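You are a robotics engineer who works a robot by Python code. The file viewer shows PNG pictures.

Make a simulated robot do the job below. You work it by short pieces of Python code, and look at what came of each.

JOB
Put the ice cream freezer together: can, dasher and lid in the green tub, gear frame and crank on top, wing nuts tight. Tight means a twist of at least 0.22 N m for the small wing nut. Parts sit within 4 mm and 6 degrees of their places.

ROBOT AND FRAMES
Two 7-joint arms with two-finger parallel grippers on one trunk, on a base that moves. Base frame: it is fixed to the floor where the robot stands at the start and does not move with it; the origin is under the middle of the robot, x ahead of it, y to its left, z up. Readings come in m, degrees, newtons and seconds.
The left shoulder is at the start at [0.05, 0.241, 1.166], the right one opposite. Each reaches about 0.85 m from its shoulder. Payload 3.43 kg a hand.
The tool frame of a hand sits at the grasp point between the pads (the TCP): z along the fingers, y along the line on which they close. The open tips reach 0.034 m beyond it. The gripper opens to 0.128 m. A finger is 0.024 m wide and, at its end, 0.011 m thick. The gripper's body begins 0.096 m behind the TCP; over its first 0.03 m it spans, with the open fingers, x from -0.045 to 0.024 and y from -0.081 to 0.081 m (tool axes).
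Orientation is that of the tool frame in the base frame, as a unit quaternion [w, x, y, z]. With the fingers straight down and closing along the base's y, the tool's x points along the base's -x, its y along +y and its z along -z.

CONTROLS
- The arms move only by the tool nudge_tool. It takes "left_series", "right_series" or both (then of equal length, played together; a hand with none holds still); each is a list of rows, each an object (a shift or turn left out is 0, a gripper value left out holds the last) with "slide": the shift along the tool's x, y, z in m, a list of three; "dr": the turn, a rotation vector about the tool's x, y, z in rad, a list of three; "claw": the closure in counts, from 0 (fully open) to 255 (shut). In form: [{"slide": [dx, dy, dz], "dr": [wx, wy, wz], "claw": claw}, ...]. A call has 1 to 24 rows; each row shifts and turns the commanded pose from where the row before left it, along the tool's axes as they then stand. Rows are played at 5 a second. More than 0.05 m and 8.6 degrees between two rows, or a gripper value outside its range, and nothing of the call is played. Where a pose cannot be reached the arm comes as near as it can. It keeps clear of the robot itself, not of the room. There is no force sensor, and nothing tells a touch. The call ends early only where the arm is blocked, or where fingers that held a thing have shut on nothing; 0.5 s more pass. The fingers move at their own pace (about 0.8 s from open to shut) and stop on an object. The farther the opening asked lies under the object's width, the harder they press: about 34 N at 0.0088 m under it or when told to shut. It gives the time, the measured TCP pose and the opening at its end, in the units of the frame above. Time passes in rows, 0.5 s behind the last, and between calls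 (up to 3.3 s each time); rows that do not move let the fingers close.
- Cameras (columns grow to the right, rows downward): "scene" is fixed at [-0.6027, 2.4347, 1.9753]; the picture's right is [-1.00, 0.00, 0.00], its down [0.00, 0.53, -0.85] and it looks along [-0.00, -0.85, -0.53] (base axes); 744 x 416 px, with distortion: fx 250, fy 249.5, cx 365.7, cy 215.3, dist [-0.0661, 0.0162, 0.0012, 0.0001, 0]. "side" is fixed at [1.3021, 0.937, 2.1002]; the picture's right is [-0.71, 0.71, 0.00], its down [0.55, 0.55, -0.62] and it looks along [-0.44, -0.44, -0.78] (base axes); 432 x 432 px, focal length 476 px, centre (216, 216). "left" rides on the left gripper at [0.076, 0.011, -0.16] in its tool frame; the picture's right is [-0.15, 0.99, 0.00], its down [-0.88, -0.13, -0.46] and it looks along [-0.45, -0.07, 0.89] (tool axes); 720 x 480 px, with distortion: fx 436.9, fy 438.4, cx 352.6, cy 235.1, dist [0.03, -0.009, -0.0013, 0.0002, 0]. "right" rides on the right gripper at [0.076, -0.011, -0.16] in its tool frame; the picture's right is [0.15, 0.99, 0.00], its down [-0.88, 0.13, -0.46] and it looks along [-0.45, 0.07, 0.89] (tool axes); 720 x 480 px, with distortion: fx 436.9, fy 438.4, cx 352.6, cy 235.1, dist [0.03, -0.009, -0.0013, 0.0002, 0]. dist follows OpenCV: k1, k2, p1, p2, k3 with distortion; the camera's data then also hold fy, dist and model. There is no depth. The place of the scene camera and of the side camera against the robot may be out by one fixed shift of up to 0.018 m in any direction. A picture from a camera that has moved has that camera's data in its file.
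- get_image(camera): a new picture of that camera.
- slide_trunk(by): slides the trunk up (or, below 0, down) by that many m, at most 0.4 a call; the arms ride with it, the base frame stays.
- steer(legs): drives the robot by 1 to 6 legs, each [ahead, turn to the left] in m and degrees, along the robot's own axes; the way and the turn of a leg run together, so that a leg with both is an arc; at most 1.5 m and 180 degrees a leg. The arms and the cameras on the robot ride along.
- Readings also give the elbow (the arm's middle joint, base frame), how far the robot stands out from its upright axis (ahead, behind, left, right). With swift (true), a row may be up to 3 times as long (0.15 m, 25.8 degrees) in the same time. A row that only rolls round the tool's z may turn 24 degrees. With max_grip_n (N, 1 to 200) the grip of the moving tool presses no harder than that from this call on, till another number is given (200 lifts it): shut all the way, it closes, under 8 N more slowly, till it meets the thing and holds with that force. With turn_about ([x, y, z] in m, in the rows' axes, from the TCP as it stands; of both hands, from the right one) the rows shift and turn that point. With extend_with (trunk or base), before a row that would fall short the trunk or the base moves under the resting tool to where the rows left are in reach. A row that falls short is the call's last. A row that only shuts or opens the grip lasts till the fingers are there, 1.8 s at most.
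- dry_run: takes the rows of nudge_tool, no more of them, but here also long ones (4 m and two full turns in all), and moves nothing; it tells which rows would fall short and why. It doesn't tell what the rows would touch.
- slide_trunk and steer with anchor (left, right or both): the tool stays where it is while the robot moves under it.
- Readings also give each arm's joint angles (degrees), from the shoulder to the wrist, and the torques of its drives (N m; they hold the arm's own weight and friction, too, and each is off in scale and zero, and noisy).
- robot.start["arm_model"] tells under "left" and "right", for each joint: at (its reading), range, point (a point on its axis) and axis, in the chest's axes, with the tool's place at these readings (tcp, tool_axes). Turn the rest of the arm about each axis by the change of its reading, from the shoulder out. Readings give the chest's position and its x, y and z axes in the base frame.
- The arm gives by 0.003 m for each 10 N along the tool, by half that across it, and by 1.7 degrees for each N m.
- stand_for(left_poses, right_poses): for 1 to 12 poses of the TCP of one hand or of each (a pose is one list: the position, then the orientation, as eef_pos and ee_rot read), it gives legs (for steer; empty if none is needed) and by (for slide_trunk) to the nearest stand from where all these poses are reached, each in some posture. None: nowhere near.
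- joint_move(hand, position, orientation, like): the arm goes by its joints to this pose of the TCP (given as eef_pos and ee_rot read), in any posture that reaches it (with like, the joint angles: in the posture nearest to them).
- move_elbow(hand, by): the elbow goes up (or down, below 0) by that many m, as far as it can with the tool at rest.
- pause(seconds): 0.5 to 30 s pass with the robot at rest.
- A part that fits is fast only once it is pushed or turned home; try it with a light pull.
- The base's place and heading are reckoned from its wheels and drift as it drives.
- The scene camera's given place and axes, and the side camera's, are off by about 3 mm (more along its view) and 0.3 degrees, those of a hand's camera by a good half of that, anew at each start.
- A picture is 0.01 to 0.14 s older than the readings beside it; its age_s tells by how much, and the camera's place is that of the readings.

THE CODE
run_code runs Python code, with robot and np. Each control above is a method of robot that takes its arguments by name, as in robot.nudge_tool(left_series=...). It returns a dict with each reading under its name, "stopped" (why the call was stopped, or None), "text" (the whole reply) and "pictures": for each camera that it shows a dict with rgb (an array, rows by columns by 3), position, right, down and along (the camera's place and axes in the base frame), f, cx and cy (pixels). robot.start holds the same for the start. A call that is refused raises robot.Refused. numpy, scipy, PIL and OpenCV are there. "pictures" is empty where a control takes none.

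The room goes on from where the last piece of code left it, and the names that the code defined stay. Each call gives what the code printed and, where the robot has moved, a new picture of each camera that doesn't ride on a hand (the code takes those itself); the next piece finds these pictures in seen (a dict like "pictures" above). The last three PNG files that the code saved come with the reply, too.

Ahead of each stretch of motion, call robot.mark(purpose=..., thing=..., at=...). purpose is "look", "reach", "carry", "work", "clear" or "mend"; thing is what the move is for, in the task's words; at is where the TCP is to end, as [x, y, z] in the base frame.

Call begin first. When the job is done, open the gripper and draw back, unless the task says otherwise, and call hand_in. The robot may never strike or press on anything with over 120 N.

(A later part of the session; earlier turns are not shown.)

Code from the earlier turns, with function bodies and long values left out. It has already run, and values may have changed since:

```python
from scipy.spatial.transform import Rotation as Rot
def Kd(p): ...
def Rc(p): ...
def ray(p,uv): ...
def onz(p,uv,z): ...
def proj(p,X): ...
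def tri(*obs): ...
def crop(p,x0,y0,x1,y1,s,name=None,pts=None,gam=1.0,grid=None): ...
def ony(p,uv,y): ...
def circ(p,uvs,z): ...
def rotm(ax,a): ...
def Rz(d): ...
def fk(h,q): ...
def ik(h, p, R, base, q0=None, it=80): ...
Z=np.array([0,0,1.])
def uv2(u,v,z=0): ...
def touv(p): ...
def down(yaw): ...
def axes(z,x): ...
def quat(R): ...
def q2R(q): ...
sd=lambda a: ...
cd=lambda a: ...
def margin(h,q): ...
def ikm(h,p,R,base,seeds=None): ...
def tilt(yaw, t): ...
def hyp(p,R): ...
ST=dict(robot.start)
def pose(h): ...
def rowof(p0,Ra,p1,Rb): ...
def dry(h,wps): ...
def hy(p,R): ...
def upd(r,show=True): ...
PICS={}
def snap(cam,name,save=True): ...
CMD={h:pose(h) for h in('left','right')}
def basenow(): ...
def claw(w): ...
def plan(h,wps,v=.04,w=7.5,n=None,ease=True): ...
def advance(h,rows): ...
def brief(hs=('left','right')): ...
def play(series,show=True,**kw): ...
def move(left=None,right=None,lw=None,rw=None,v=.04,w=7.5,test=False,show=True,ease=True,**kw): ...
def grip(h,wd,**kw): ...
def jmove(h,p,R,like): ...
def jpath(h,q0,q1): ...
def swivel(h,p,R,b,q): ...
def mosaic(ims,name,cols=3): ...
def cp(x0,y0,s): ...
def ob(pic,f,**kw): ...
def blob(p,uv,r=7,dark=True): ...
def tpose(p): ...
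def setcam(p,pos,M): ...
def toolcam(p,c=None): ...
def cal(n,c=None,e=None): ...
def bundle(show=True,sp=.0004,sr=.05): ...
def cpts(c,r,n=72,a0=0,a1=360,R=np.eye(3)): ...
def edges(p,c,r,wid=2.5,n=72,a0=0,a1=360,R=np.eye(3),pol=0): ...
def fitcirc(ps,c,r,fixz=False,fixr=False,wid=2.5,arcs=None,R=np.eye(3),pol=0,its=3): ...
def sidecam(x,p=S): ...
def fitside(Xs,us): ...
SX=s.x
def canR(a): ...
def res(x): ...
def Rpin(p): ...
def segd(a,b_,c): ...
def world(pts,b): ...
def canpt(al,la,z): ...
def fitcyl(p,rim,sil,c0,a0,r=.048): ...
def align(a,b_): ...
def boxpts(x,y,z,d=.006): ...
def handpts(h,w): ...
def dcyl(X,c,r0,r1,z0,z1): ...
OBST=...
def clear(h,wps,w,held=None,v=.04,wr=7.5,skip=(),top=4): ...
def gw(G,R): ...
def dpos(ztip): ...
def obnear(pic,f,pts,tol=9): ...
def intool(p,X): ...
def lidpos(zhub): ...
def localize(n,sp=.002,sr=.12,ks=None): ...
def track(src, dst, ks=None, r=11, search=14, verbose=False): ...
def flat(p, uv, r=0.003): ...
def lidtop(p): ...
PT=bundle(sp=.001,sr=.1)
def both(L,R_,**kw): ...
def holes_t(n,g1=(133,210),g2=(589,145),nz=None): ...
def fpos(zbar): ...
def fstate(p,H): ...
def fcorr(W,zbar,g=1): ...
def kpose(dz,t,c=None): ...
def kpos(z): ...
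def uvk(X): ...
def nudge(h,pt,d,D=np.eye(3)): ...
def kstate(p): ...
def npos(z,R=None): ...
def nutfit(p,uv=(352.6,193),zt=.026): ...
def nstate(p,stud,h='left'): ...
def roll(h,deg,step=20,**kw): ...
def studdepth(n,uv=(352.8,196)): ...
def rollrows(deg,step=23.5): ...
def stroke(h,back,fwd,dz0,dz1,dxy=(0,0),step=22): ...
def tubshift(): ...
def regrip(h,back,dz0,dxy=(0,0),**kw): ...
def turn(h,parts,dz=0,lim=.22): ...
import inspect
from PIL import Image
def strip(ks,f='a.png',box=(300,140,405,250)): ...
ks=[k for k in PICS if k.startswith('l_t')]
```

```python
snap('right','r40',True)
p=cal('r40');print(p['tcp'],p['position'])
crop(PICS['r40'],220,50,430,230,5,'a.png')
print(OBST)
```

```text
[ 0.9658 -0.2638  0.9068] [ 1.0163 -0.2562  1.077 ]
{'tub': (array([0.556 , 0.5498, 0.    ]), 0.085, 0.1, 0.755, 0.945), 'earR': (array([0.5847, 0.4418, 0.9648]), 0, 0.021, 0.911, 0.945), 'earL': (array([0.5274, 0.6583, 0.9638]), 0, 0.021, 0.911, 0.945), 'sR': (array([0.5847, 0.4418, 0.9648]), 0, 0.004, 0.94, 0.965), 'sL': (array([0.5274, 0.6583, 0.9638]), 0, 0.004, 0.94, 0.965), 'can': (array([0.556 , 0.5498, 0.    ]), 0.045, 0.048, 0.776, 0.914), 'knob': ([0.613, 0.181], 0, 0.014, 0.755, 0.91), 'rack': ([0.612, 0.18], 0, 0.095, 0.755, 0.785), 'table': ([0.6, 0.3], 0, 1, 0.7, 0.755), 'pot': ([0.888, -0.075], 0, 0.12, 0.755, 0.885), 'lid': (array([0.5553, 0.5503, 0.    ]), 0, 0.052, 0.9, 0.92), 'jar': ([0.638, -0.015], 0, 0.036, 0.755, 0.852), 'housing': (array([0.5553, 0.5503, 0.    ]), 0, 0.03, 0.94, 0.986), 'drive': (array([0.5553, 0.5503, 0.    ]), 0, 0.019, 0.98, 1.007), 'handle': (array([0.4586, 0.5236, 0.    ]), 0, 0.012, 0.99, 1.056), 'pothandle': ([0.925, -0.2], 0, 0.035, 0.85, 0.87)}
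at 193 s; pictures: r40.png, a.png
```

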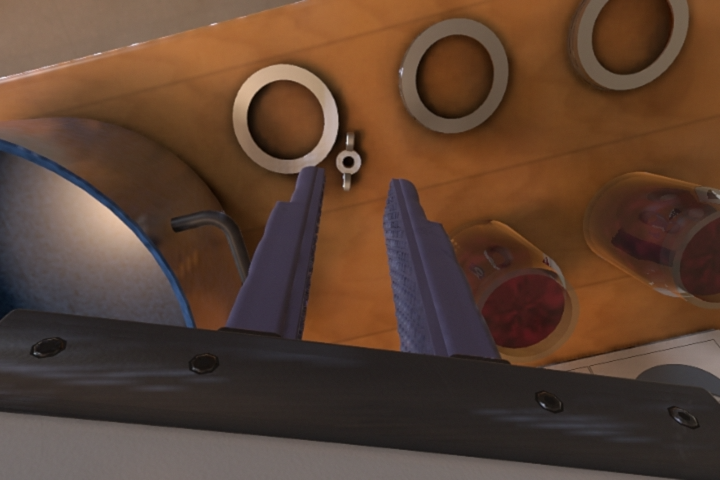

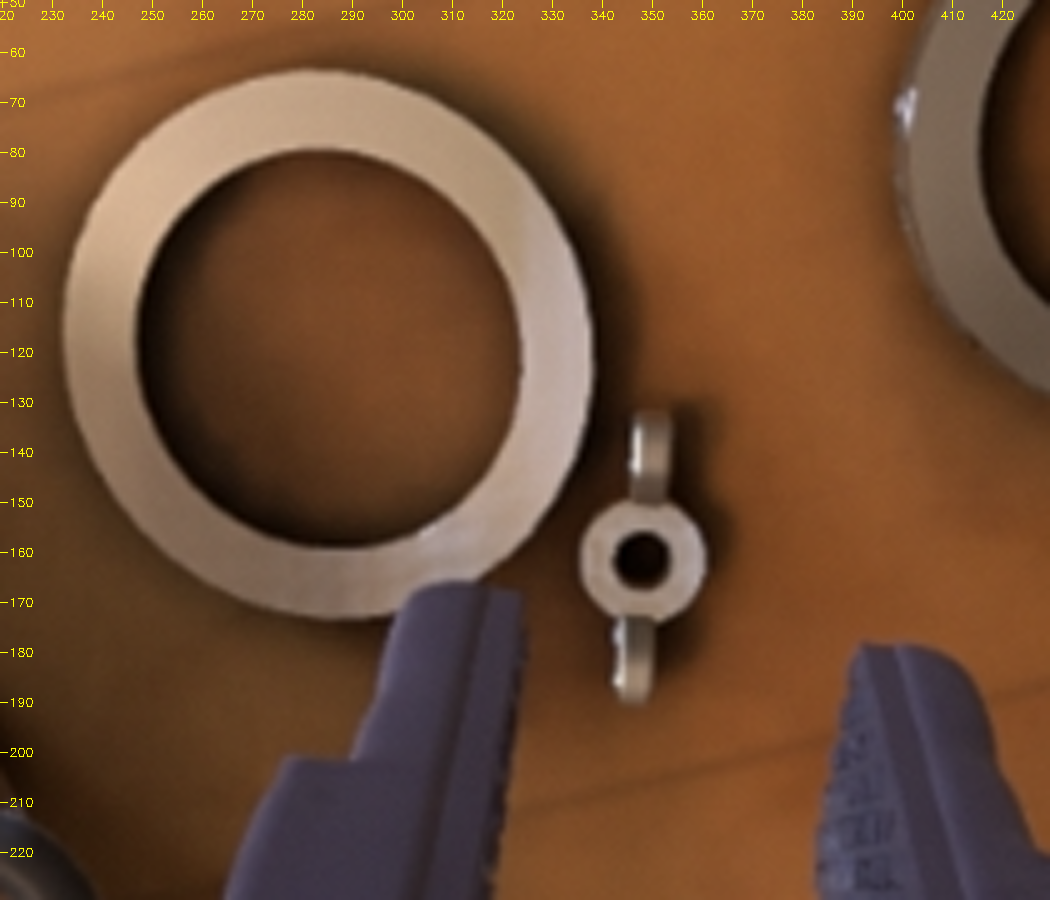

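```python
p=cal('r40')
hn=fitcirc([p],onz(p,(347.7,161),.769),.0042,fixz=True,pol=1,wid=2);print('hole',hn)
hb=fitcirc([p],hn[0],.0085,fixz=True,pol=-1,wid=2);print('hub',hb)
for z in(.769,.775,.78):
    rg=fitcirc([p],onz(p,(285,118),z),.036,fixz=True,pol=-1,wid=3);print('ring',z,rg,np.linalg.norm((rg[0]-hn[0])[:2]),np.degrees(np.arctan2(*(rg[0]-hn[0])[1::-1])))
w1,w2=onz(p,[(349.7,131.3),(346,189.5)],.774);print(w1,w2,np.degrees(np.arctan2(*(w2-w1)[1::-1])))
NR=hn[0].copy()
def lean(yaw,t,hd):
    ax=np.array([-np.sin(np.radians(hd)),np.cos(np.radians(hd)),0]);return rotm(ax,np.radians(t))@down(yaw)
for yaw in(193,213):
    for t in(0,2,3,4,5,6,8):
        R=lean(yaw,t,153);q=np.r_[NR[:2],.765]-R[:,2]*.031
        print(yaw,t,dry('right',[(q+Z*.05,R),(q,R)]).replace('\n',' | ')[:330])
```

```text
hole (array([ 0.9727, -0.2639,  0.769 ]), 0.00405, 0.09, [72])
hub (array([ 0.9727, -0.2639,  0.769 ]), 0.00871, 0.1, [72])
ring 0.769 (array([ 0.9995, -0.2209,  0.769 ]), 0.03559, 0.08, [70]) 0.050630146693644414 58.11669212757058
ring 0.775 (array([ 0.9998, -0.2216,  0.775 ]), 0.03489, 0.08, [70]) 0.05022175687024367 57.38836830159714
ring 0.78 (array([ 1.0001, -0.2221,  0.78  ]), 0.03431, 0.08, [70]) 0.049888791650791055 56.76210404237112
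[ 0.9938 -0.2645  0.774 ] [ 0.9541 -0.2627  0.774 ] 177.4548136522558
193 0 right hand would fall short: row 2 (row 2: the arm is stretched; short by 0.025 m and 0.0 degrees; the last pose is in reach with the trunk moved by -0.05 m; with extend_with the robot looks for a place from which the rows are in reach)
193 2 every row is in reach
193 3 every row is in reach
193 4 every row is in reach
193 5 every row is in reach
193 6 every row is in reach
193 8 every row is in reach
213 0 right hand would fall short: row 2 (row 2: the arm is stretched; short by 0.02 m and 0.0 degrees; the last pose is in reach with the trunk moved by -0.05 m; with extend_with the robot looks for a place from which the rows are in reach)
213 2 every row is in reach
213 3 every row is in reach
213 4 every row is in reach
213 5 every row is in reach
213 6 every row is in reach
213 8 every row is in reach
at 193 s; pictures: scene, side
```

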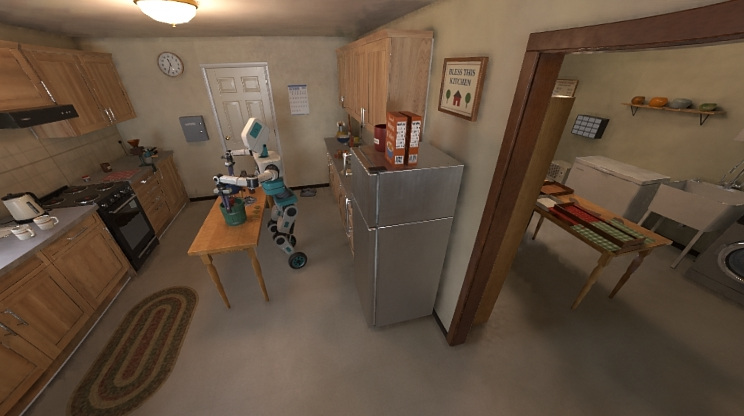

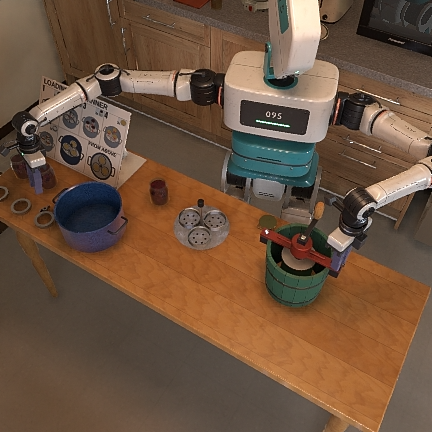

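```python
q0=ST['right_joint angles']
for yaw in(200,215):
    for t in(0,2,3,4,6,8,10):
        R=lean(yaw,t,153);pp=np.r_[NR[:2]+[.002,-.004],.765]-R[:,2]*.031
        q,e=ik('right',pp,R,basenow(),q0);print(yaw,t,np.round(q,1),round(e,4))
for dz in(.02,.04,.06,.08):
    b=list(basenow());b[3]-=dz
    q,e=ik('right',np.r_[NR[:2]+[.002,-.004],.796],down(215),b,q0);print(dz,np.round(q,1),round(e,4))
RG=np.array([.9998,-.2216]);RGr=.035;WH=177.5
def nutpts(c,hd,n=200):
    a=np.linspace(0,2*np.pi,n);P=[np.c_[np.cos(a),np.sin(a)]*.0087]
    s=np.linspace(-.0198,.0198,80)
    P+=[np.c_[s,0*s+k*.0026] for k in(1,-1)]
    return np.concatenate(P)@Rz(hd)[:2,:2].T+c
def rectd(P,c,yaw,w):
    Q=(np.atleast_2d(P)-c)@Rz(yaw)[:2,:2];o=[]
    for s in(1,-1):
        d=np.abs(Q-[0,s*(w/2+.0055)])-[.012,.0055];o.append((np.linalg.norm(np.maximum(d,0),axis=1)+np.minimum(d.max(1),0)).min())
    return o
for phi in(10,20,25,30,35,40,45,50):
    for o in(0,.002,.004,.006):
        best=None;yaw=WH+phi
        for w in np.arange(.02,.05,.0005):
            c=NR[:2]+Rz(yaw)[:2,0]*o
            m=min(min(rectd(nutpts(NR[:2],WH),c,yaw,w)),min(rectd(RG,c,yaw,w))-RGr)
            if best is None or m>best[0]+1e-5:best=(m,w)
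        print(phi,o,'margin %.1f w %.1f'%(best[0]*1e3,best[1]*1e3),end=' | ')
    print()
```

```text
200 0 [ 64.8  62.9 -80.8  12.3 -79.1  75.4 -40.9] 0.0306
200 2 [ 64.7  60.5 -77.    7.5 -82.5  74.6 -43.2] 0.0008
200 3 [ 65.8  66.6 -89.2  19.9 -73.2  71.  -37.1] 0.0
200 4 [ 65.6  69.6 -89.5  26.1 -74.1  68.9 -33.8] 0.0
200 6 [ 65.2  73.7 -89.8  34.5 -75.9  65.4 -29.1] 0.0
200 8 [ 64.9  76.6 -90.2  40.8 -77.7  62.3 -25.3] 0.0
200 10 [ 64.6  79.1 -90.6  46.  -79.6  59.4 -21.8] 0.0
215 0 [ 66.4  57.1 -80.2   4.  -79.7  76.7 -61.9] 0.0085
215 2 [ 64.7  60.5 -76.7   7.5 -82.7  74.7 -58.2] 0.0008
215 3 [ 65.6  66.6 -88.6  19.9 -73.6  71.  -52.1] 0.0
215 4 [ 65.4  69.6 -88.9  26.1 -74.5  69.  -48.8] 0.0
215 6 [ 65.   73.7 -89.3  34.5 -76.1  65.5 -44.1] 0.0
215 8 [ 64.7  76.6 -89.8  40.8 -77.8  62.4 -40.3] 0.0
215 10 [ 64.4  79.1 -90.3  46.  -79.7  59.4 -36.8] 0.0
0.02 [ 68.8  61.2 -82.6   7.5 -80.1  78.  -58.3] 0.0047
0.04 [ 71.2  61.6 -74.6   7.5 -89.9  80.8 -58.3] 0.002
0.06 [ 75.9  63.7 -86.9  10.8 -81.8  82.1 -56.6] 0.0
0.08 [ 79.   67.4 -86.5  17.5 -84.9  84.  -53.2] 0.0
10 0 margin -8.2 w 20.0 | 10 0.002 margin -6.7 w 20.0 | 10 0.004 margin -5.1 w 20.0 | 10 0.006 margin -3.4 w 20.0 | 
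20 0 margin -6.2 w 20.0 | 20 0.002 margin -4.4 w 20.0 | 20 0.004 margin -2.5 w 20.0 | 20 0.006 margin -0.6 w 20.0 | 
25 0 margin -4.8 w 20.0 | 25 0.002 margin -2.9 w 20.0 | 25 0.004 margin -0.9 w 20.0 | 25 0.006 margin 0.7 w 23.0 | 
30 0 margin -3.2 w 20.0 | 30 0.002 margin -1.2 w 20.0 | 30 0.004 margin 0.5 w 25.5 | 30 0.006 margin 2.5 w 29.5 | 
35 0 margin -1.3 w 49.5 | 35 0.002 margin 0.7 w 49.5 | 35 0.004 margin 2.7 w 49.5 | 35 0.006 margin 4.7 w 49.5 | 
40 0 margin 1.0 w 49.5 | 40 0.002 margin 3.0 w 49.5 | 40 0.004 margin 5.0 w 49.5 | 40 0.006 margin 6.9 w 49.5 | 
45 0 margin 3.4 w 49.5 | 45 0.002 margin 5.3 w 49.5 | 45 0.004 margin 7.2 w 49.5 | 45 0.006 margin 8.9 w 49.5 | 
50 0 margin 5.8 w 49.5 | 50 0.002 margin 7.6 w 49.5 | 50 0.004 margin 7.9 w 49.5 | 50 0.006 margin 7.9 w 49.5 |
at 193 s; pictures: none, as the robot has not moved
```

```python
s=snap('side','s40',False);sc=sidecam(SX,s);p=cal('r40')
zs=[.82,.84,.86,.88,.90]
P1=np.array([onz(p,(226,221),z) for z in zs]);print(P1);print(proj(sc,P1))
rim=np.array([(0,143),(50,161),(100,195),(150,247),(180,295)])
pts=[proj(sc,P1)]
for z in(.865,.885):
    X=onz(p,rim,z);print(z,np.linalg.norm(X[:,:2]-[.888,-.075],axis=1))
pts.append(proj(sc,onz(p,rim,.885)))
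crop(s,20,160,140,260,8,'a.png',np.concatenate(pts),gam=.7)
```

```text
[[ 0.943  -0.1896  0.82  ]
 [ 0.9487 -0.1948  0.84  ]
 [ 0.9544 -0.2     0.86  ]
 [ 0.9601 -0.2051  0.88  ]
 [ 0.9658 -0.2103  0.9   ]]
[[ 58.9025 206.8647]
 [ 55.1654 203.1968]
 [ 51.3557 199.4576]
 [ 47.4712 195.6451]
 [ 43.5097 191.7571]]
0.865 [0.1066 0.1066 0.1044 0.1028 0.1037]
0.885 [0.1133 0.1153 0.115  0.114  0.1138]
at 193 s; pictures: a.png
```

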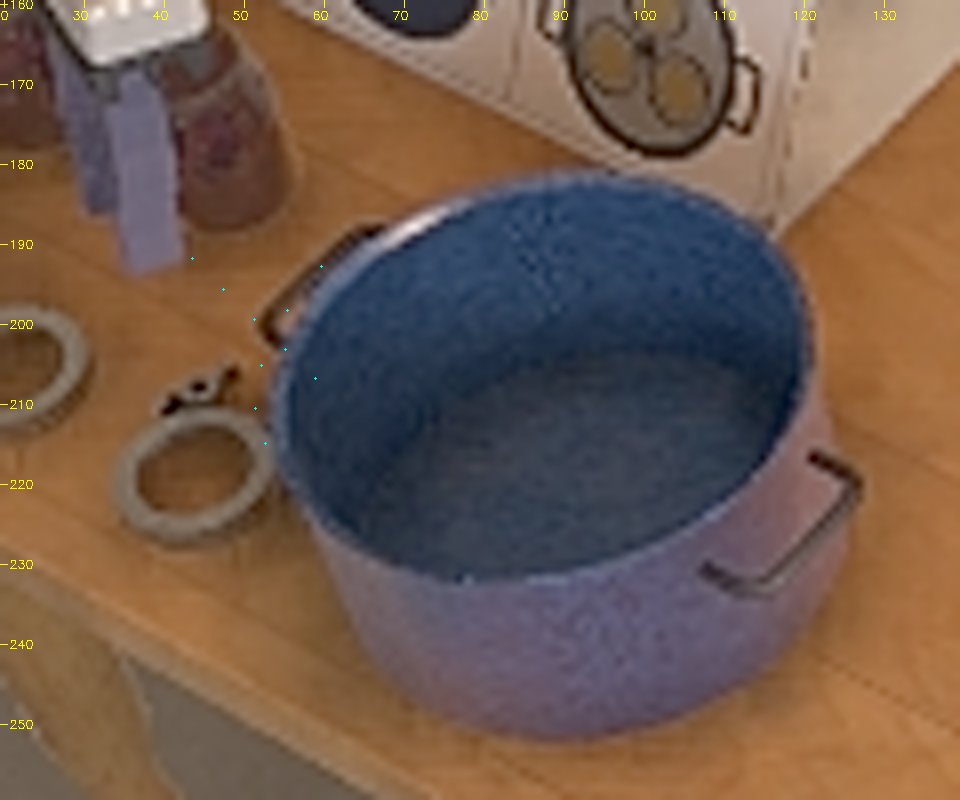

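```python
YN=WH+42;Rg=lean(YN,4,YN-90)
tipc=np.r_[NR[:2]+Rz(YN)[:2,0]*.002,.7585+.0045]
Gp=tipc-Rg[:,2]*.034
off=np.array([0,.003,.0015])
pre=Gp-off+Z*.032
OBST['pot']=([.888,-.075],0,.116,.755,.89);OBST['pothandle']=([.95,-.195],0,.008,.85,.86);OBST['ph2']=([.92,-.202],0,.008,.85,.86)
clear('right',[(pre+Z*.03,Rg),(pre,None),(Gp,None)],.036,top=6)
pl=CMD['left'][0]
robot.mark(purpose='clear',thing='left wing nut',at=[float(a) for a in pl+Z*.045])
play({'left':[{'claw':claw(.036)}]+plan('left',[(pl+Z*.045,None)],v=.02)})
snap('left','l60',False)
crop(PICS['l60'],270,90,430,230,6,'a.png',gam=.8)
Lw=[(np.array([.47,.76,1.09]),None)];Rw=[(pre+Z*.025,Rg),(pre,None,.015)]
robot.mark(purpose='reach',thing='right wing nut',at=[float(a) for a in pre])
ok=move(left=Lw,right=Rw,rw=.036)
snap('right','r41',True)
```

```text
9 rows [(('finger', 'table'), (0.006, 8)), (('body', 'pot'), (0.0129, 8)), (('finger', 'pothandle'), (0.0224, 8)), (('body', 'pothandle'), (0.0281, 8)), (('body', 'ph2'), (0.0281, 8)), (('finger', 'ph2'), (0.0313, 8))]
left t 195.2 pos [0.525  0.6584 1.0346] err mm [-0.5 -0.7  0.8] rot err [ 0.24 -0.09 -0.11] w 0.0366 
   q [108.1, 50.0, -95.8, 97.1, -77.6, 96.6, -76.7] tq [12.66, -0.88, 6.62, -1.02, -0.01, 0.08, -0.06] elbow [0.23, 0.7191, 1.2301] chest [0.2646, 0.1865, 1.1668]
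left t 197.4 pos [0.4689 0.7598 1.0896] err mm [-1.1 -0.2 -0.4] rot err [ 0.08 -0.08 -0.11] w 0.0366 
   q [113.8, 58.3, -94.8, 85.1, -78.7, 106.3, -96.1] tq [12.12, -2.67, 6.61, -0.76, -0.13, 0.05, 0.03] elbow [0.1855, 0.7204, 1.2382] chest [0.263, 0.187, 1.166]
right t 197.4 pos [ 0.9707 -0.2651  0.8312] err mm [1.  1.2 3.8] rot err [-0.34  0.22  0.15] w 0.0359 
   q [70.7, 73.8, -87.4, 34.3, -82.9, 73.9, -47.6] tq [7.57, 5.19, 4.3, -0.23, 0.09, -0.22, 0.0] elbow [0.6735, -0.1867, 1.1275] chest [0.263, 0.187, 1.166]
at 197 s; pictures: scene, side, a.png, r41.png
```

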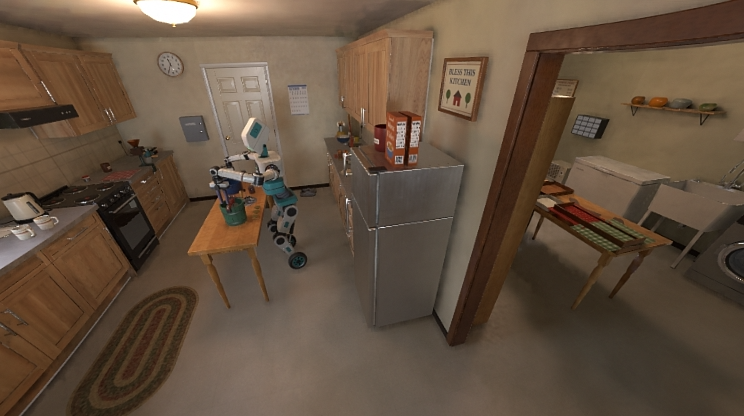

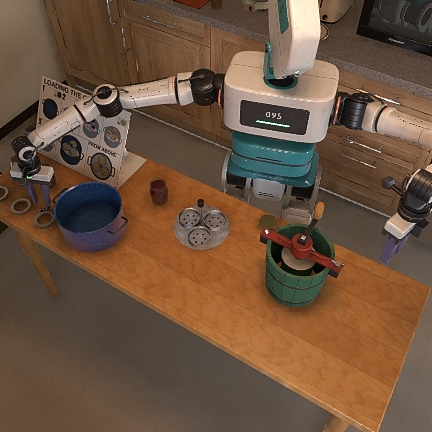

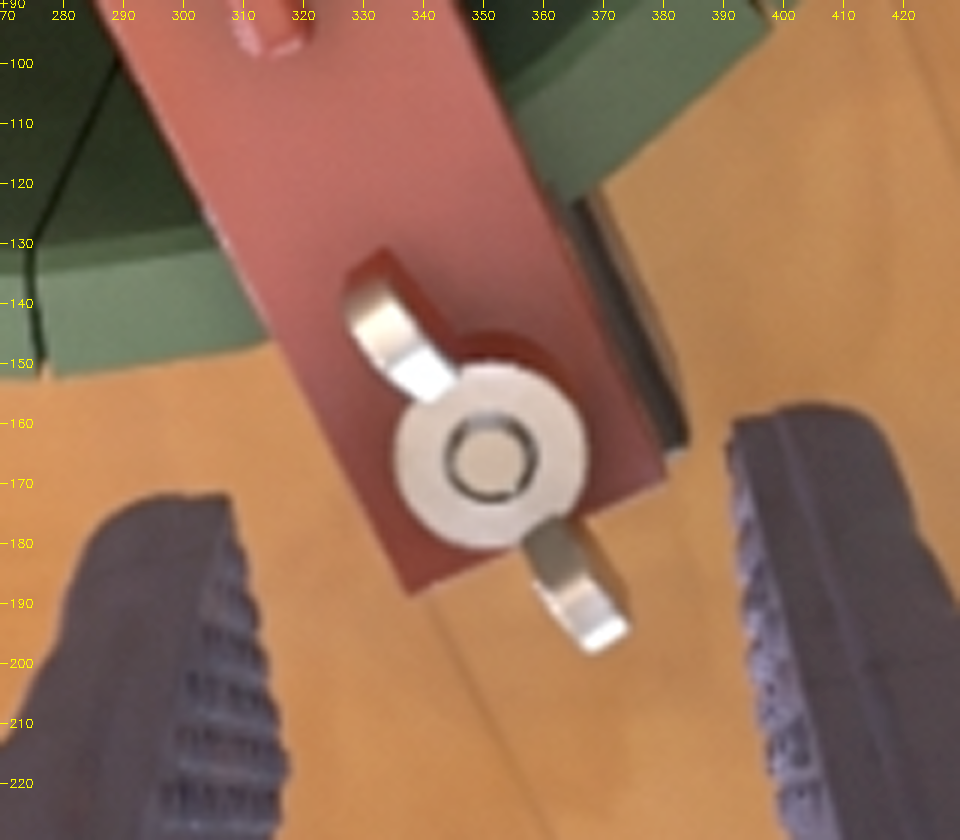

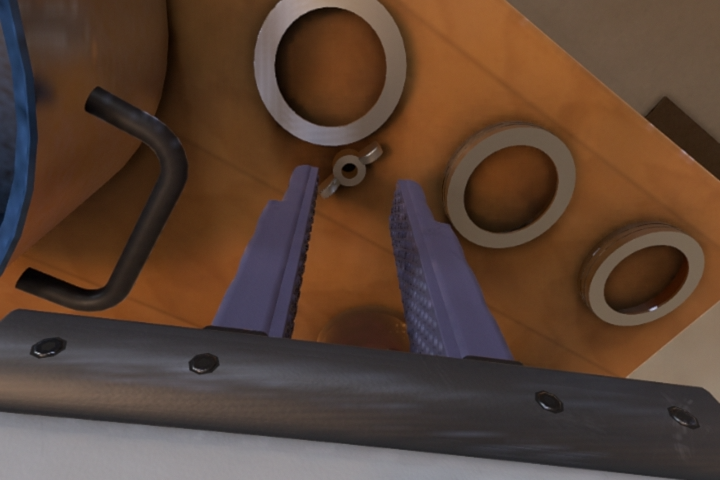

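```python
p=cal('r41')
for z in(.767,.769,.771):
    hb2=fitcirc([p],onz(p,(349.5,170.5),z),.0042,fixz=True,pol=1,wid=2);print('hole',z,hb2)
for z in(.769,.772,.775,.778):
    rg=fitcirc([p],onz(p,(330,69),z),.035,fixz=True,pol=-1,wid=3,arcs=[(120,320)]);print('ring',z,rg)
hb2=fitcirc([p],onz(p,(349.5,170.5),.769),.0042,fixz=True,pol=1,wid=2);NR2=hb2[0]
rg=fitcirc([p],onz(p,(330,69),.772),.035,fixz=True,pol=-1,wid=3,arcs=[(120,320)])
tipc=np.r_[NR2[:2]+Rz(YN)[:2,0]*.002,.763];Gp=tipc-p['R'][:,2]*.034
print('tcp',p['tcp'],'goal',Gp,'d',Gp-p['tcp'])
F=np.concatenate([[[x,s*y,.034] for x in np.linspace(-.012,.012,9) for y in(.018,.029)] for s in(1,-1)])@p['R'].T+Gp
crop(PICS['r41'],280,110,430,220,7,'a.png',proj(p,np.r_[F,cpts(NR2,.0087,36),cpts(rg[0],rg[1])]),gam=.7)
for w in(.036,.03,.024,.017):print(w,np.round(np.array(rectd(rg[0][:2],tipc[:2],YN,w))-rg[1],4),np.round(rectd(nutpts(NR2[:2],WH),tipc[:2],YN,w),4))
```

```text
hole 0.767 (array([ 0.972 , -0.2641,  0.767 ]), 0.00427, 0.05, [72])
hole 0.769 (array([ 0.9724, -0.2634,  0.769 ]), 0.00423, 0.05, [72])
hole 0.771 (array([ 0.9728, -0.2628,  0.771 ]), 0.00419, 0.05, [72])
ring 0.769 (array([ 0.9991, -0.2212,  0.769 ]), 0.03558, 0.08, [72])
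ring 0.772 (array([ 0.9993, -0.2208,  0.772 ]), 0.03508, 0.08, [72])
ring 0.775 (array([ 0.9995, -0.2205,  0.775 ]), 0.0346, 0.09, [72])
ring 0.778 (array([ 0.9997, -0.2201,  0.778 ]), 0.03411, 0.08, [72])
tcp [ 0.9695 -0.2642  0.8295] goal [ 0.9694 -0.2627  0.7969] d [-0.0001  0.0015 -0.0326]
0.036 [0.0156 0.0028] [0.0041 0.0028]
0.03 [0.0137 0.0028] [ 0.0019 -0.0002]
0.024 [0.0119 0.0028] [-0.0002 -0.0021]
0.017 [0.0099 0.0028] [-0.002 -0.004]
at 197 s; pictures: a.png
```

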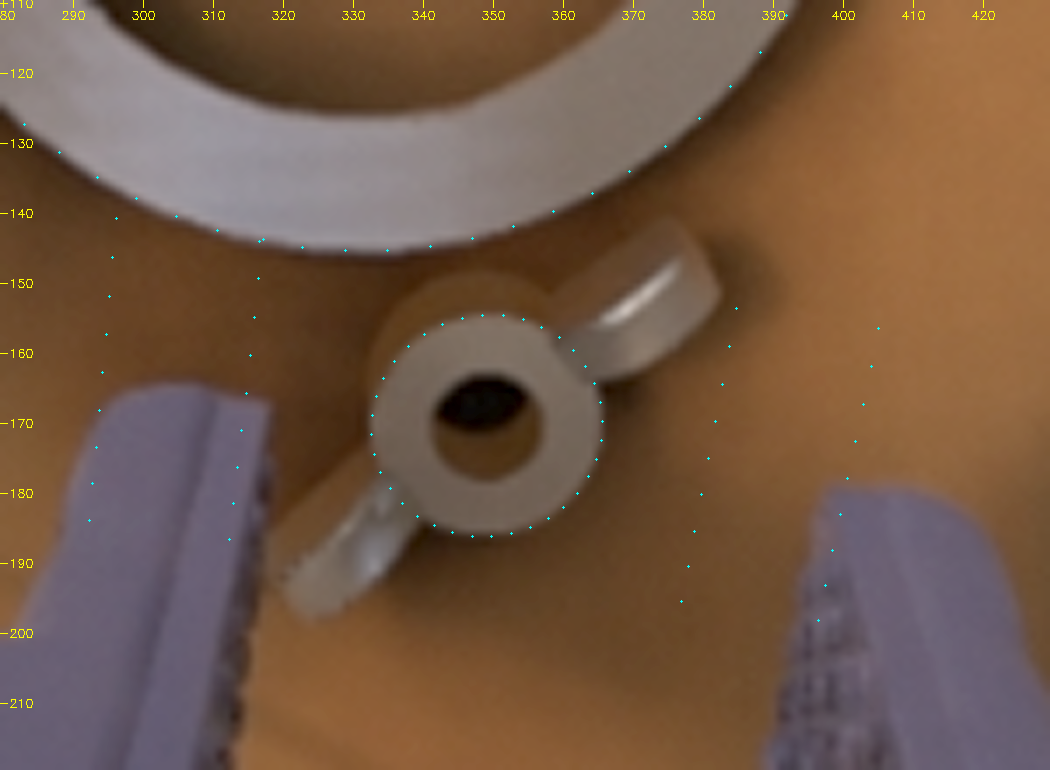

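```python
d=Gp-p['tcp'];tg=CMD['right'][0]+d
robot.mark(purpose='reach',thing='right wing nut',at=[float(a) for a in tg])
move(right=[(tg+Z*.013,None)],v=.012,rw=.040)
snap('right','r42',False);p=cal('r42')
def remeas(n):
    p=cal(n)
    hb=fitcirc([p],NR2,.0042,fixz=True,pol=1,wid=4);hu=fitcirc([p],hb[0],.0087,fixz=True,pol=-1,wid=2)
    rg=fitcirc([p],np.array([.9993,-.2208,.772])+hb[0]-NR2,.035,fixz=True,pol=-1,wid=3,arcs=[(170,330)]);print(hb,hu,rg,sep='\n')
    tipc=np.r_[hb[0][:2]+Rz(YN)[:2,0]*.002,.763];G=tipc-p['R'][:,2]*.034
    print('tcp',p['tcp'],'d',G-p['tcp'])
    crop(PICS[n],280,110,430,230,7,'a.png',proj(p,np.r_[cpts(hb[0],.0087,36),cpts(rg[0],rg[1])]),gam=.7);return G-p['tcp']
d=remeas('r42')
```

```text
right t 198.5 pos [ 0.9677 -0.2646  0.8124] err mm [-1.9  0.2  4.5] rot err [-0.34  0.22  0.04] w 0.0407 
   q [67.6, 72.4, -87.3, 32.5, -80.8, 71.5, -48.4] tq [7.24, 5.4, 4.47, -0.74, 0.16, -0.22, 0.05] elbow [0.6782, -0.1777, 1.1224] chest [0.263, 0.187, 1.166]
(array([ 0.9729, -0.2645,  0.769 ]), 0.00425, 0.01, [72])
(array([ 0.9729, -0.2644,  0.769 ]), 0.00862, 0.1, [65])
(array([ 0.9998, -0.2217,  0.772 ]), 0.03518, 0.08, [72])
tcp [ 0.969  -0.2643  0.8112] d [ 0.001   0.0006 -0.0143]
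at 198 s; pictures: scene, side, a.png
```

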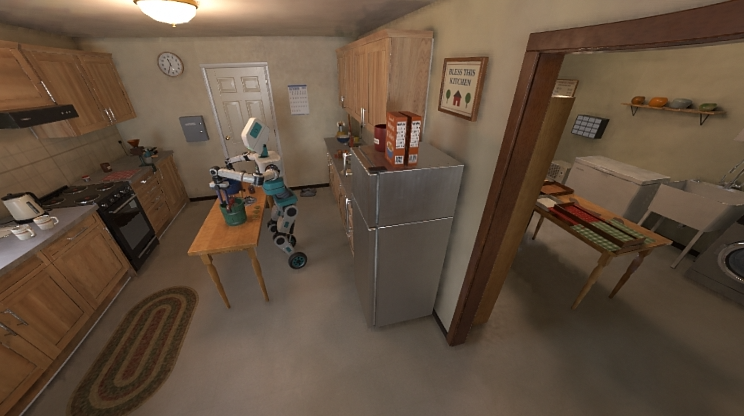

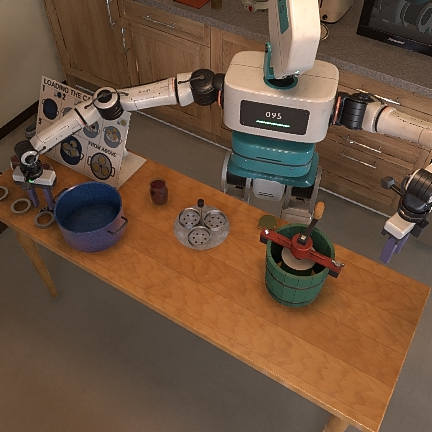

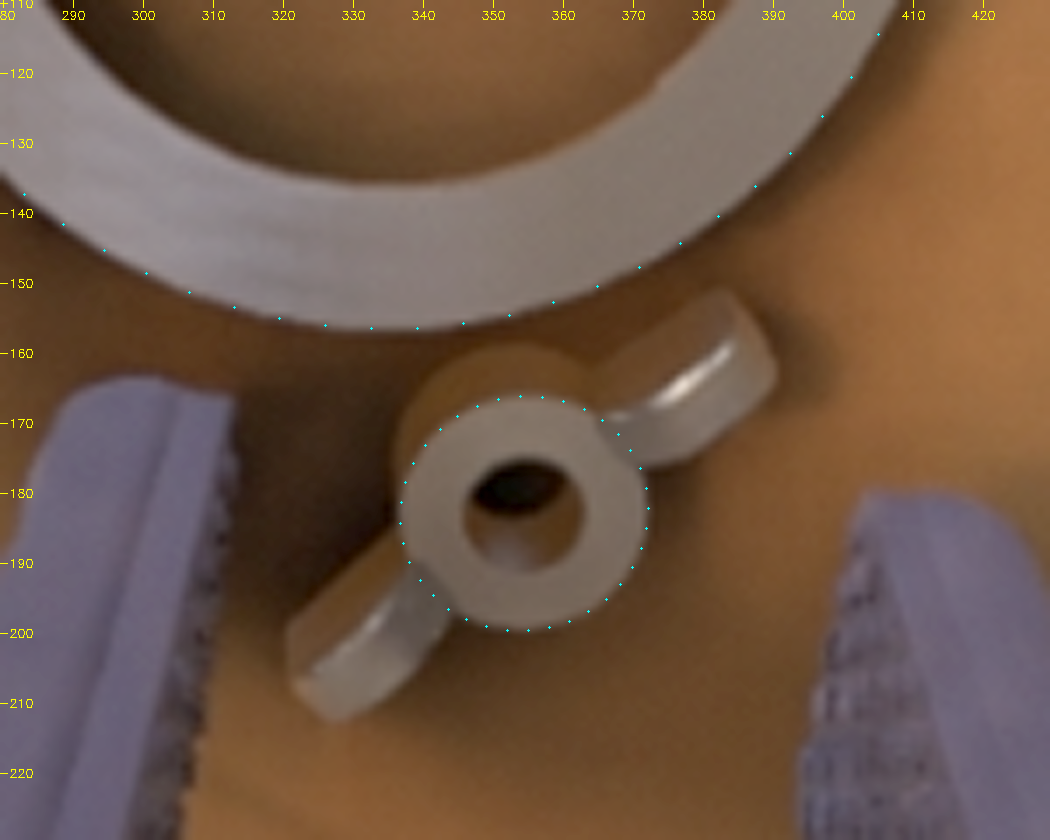

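```python
tg=CMD['right'][0]+np.array([.0004,.0002,-.0143])
ok=move(right=[(tg,None)],v=.008)
if ok: play({'right':[{'claw':255}]},max_grip_n=20)
snap('right','r43',False);crop(PICS['r43'],280,120,430,250,7,'a.png',gam=.7)
```

```text
right t 199.5 pos [ 0.969  -0.2643  0.7976] err mm [-1.   0.3  4. ] rot err [-0.34  0.22  0.04] w 0.0407 
   q [65.4, 70.4, -86.9, 29.3, -79.2, 70.2, -49.9] tq [8.57, 5.63, 3.56, -0.95, -0.03, -0.13, 0.05] elbow [0.6807, -0.1764, 1.1143] chest [0.263, 0.187, 1.166]
right t 201.1 pos [ 0.9691 -0.2647  0.7978] err mm [-0.9 -0.1  4.2] rot err [-0.41  0.07  0.04] w 0.0153 
   q [65.5, 70.4, -87.0, 29.2, -79.3, 70.2, -49.9] tq [8.29, 5.57, 3.63, -0.57, 0.05, -0.16, 0.04] elbow [0.6807, -0.1764, 1.1143] chest [0.2631, 0.187, 1.166]
at 201 s; pictures: scene, side, a.png
```

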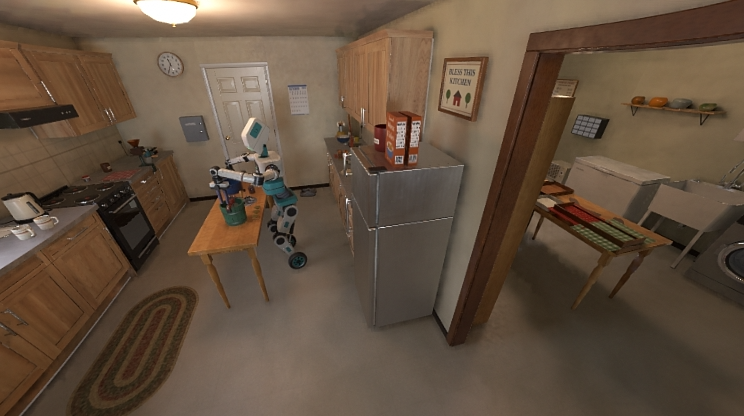

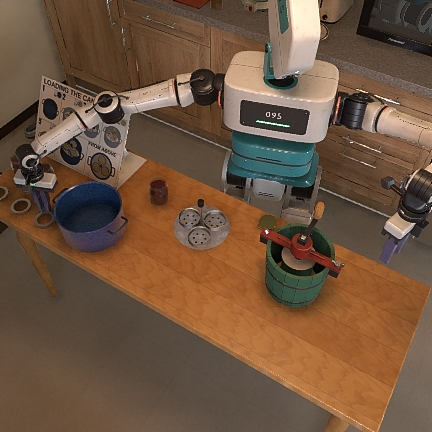

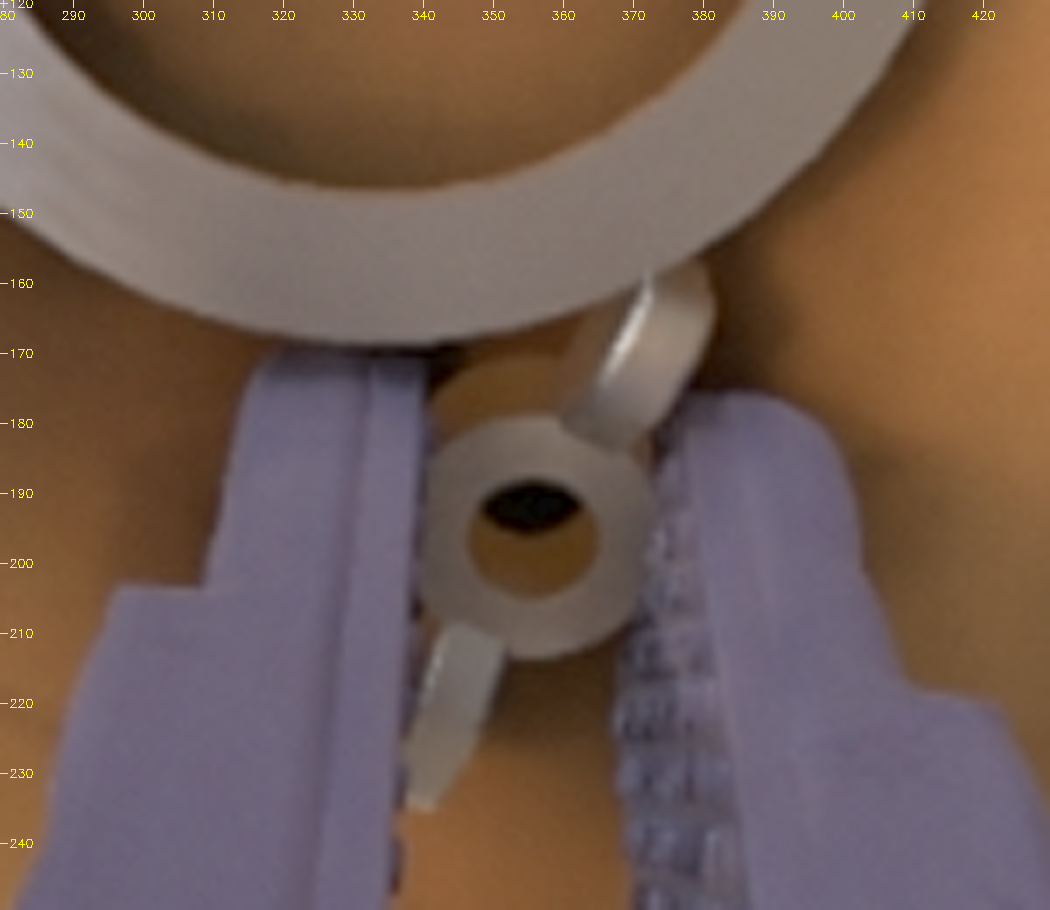

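```python
sR=PT['sR'];c0=CMD['right'][0]
hov=np.r_[sR[:2]+[.002,0],sR[2]+.0385+.016]
for yw in(60,80,100):
    print(yw,np.round(ik('right',hov,down(yw),basenow(),[100,15,-85,95,-78,95,-130])[0],1))
YE=80
Wr=[(c0+Rz(YN)[:,0]*.004+Z*.035,None,.018),((.962,-.262,.95),lean(YN+25,5,150)),((.90,-.11,1.025),lean(YN+75,2,150)),((.76,.18,1.05),down(YN+145)),((.61,.405,1.048),down(YE-8)),(hov,down(YE),.025)]
clear('right',Wr,.017,held=cpts([0,0,.0385],.02,12),skip=('table',),top=6)
move(right=Wr,w=8.2,test=True)
```

```text
60 [ 105.1    5.2  -91.5   87.7  -75.    90.5 -125.7]
80 [ 103.9    5.2  -90.1   87.7  -76.2   91.7 -145.4]
100 [ 102.5    5.2  -88.5   87.7  -77.7   93.1 -165. ]
34 rows [(('body', 'pot'), (0.0146, 0)), (('finger', 'sR'), (0.0194, 33)), (('held', 'sR'), (0.0206, 33)), (('body', 'pothandle'), (0.0283, 0)), (('body', 'ph2'), (0.0283, 0)), (('finger', 'pothandle'), (0.0326, 0))]
DRY 32 every row is in reach
at 201 s; pictures: scene, side
```

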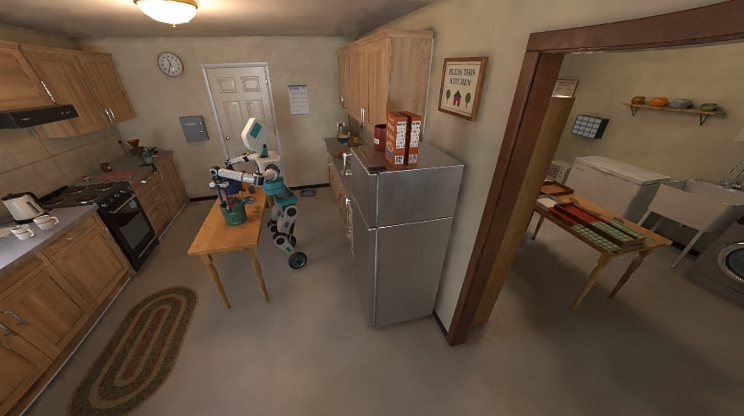

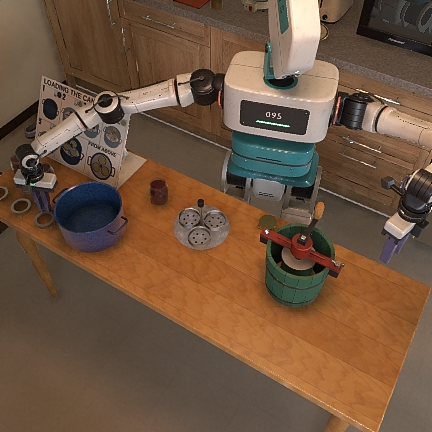

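```python
robot.mark(purpose='carry',thing='right wing nut',at=[float(a) for a in hov-Z*.022])
ok=move(right=Wr,w=8.2)
snap('right','r44',True);p=cal('r44')
crop(PICS['r44'],280,110,430,250,7,'a.png',proj(p,cpts(sR,.0032,16)),gam=.7)
```

```text
right t 208.3 pos [0.5832 0.4446 1.0205] err mm [-3.   2.4  2.4] rot err [-0.16  0.01  0.18] w 0.0153 
   q [99.1, 4.2, -84.1, 87.2, -81.2, 97.1, -144.2] tq [13.29, 1.74, 7.65, 0.01, 0.1, -0.01, 0.07] elbow [0.6967, 0.168, 1.2177] chest [0.2638, 0.1855, 1.1666]
at 208 s; pictures: scene, side, r44.png, a.png
```

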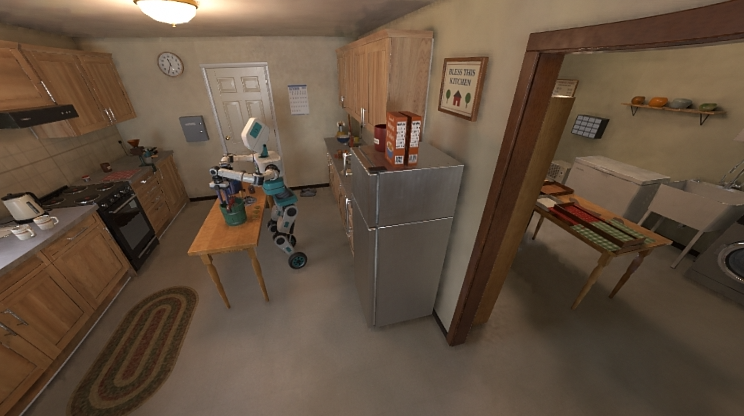

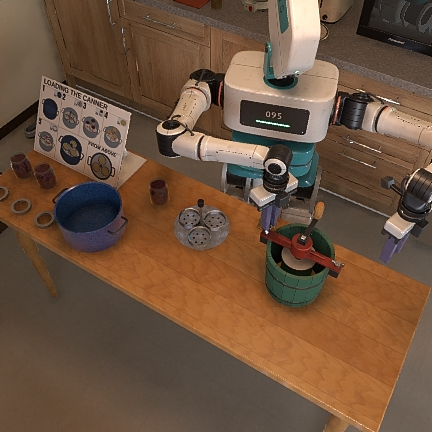

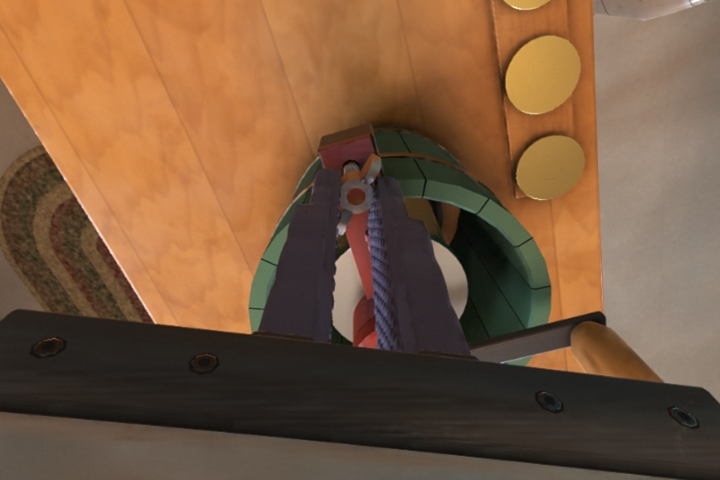

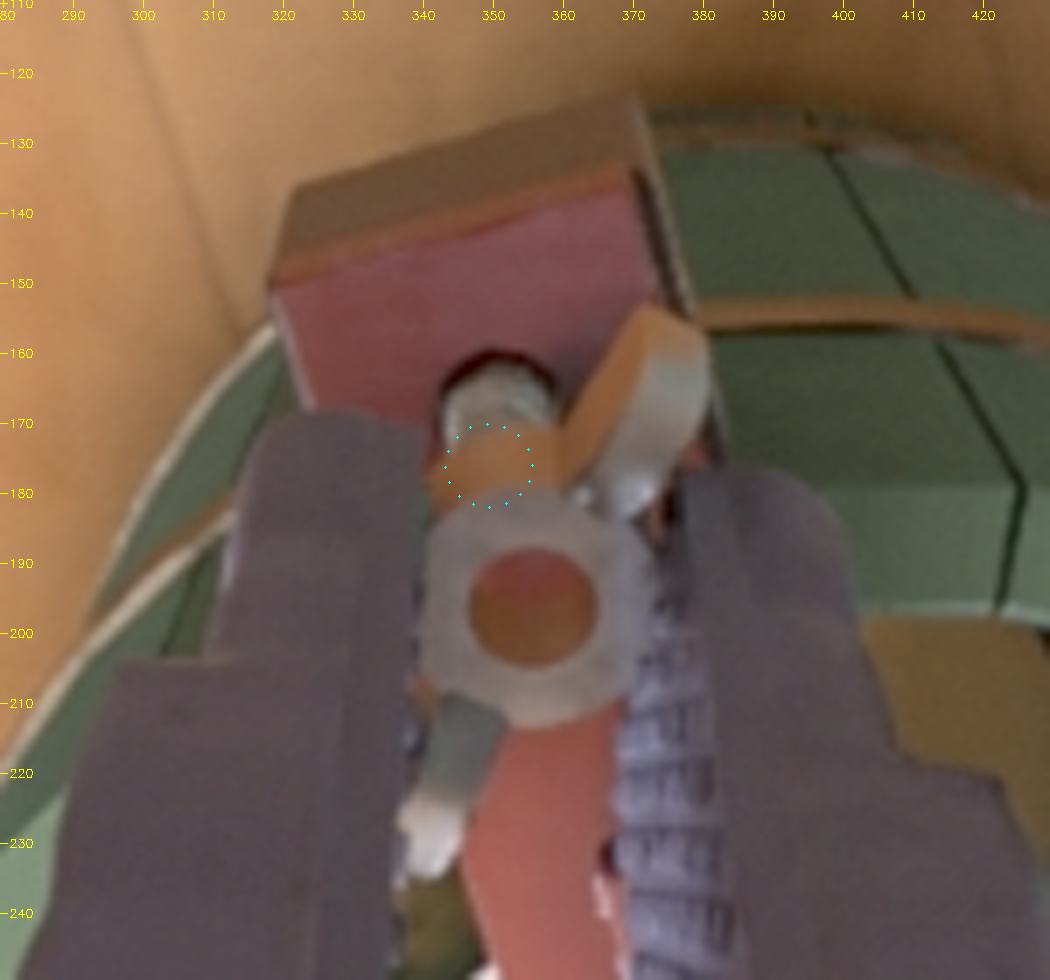

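```python
p=cal('r44');ks=list(PT);U_=proj(p,[PT[k] for k in ks])
print({k:tuple(np.round(u,1)) for k,u in zip(ks,U_) if 0<u[0]<720 and 0<u[1]<350})
crop(PICS['r44'],310,115,400,220,10,'a.png',U_,gam=.7)
crop(PICS['r44'],240,110,560,340,4,'b.png',U_,gam=.7)
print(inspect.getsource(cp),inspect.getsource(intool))
```

```text
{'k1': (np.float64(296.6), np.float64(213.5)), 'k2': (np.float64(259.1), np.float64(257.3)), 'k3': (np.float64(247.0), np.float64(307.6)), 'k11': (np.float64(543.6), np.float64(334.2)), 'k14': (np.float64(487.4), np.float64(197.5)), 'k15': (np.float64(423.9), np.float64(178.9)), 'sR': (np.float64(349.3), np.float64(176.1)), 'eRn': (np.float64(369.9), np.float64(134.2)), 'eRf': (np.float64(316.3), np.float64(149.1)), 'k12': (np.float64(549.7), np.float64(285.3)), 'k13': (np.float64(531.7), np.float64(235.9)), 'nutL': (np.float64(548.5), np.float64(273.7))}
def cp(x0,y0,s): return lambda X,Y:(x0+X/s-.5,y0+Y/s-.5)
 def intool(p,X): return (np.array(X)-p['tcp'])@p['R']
at 208 s; pictures: a.png, b.png
```

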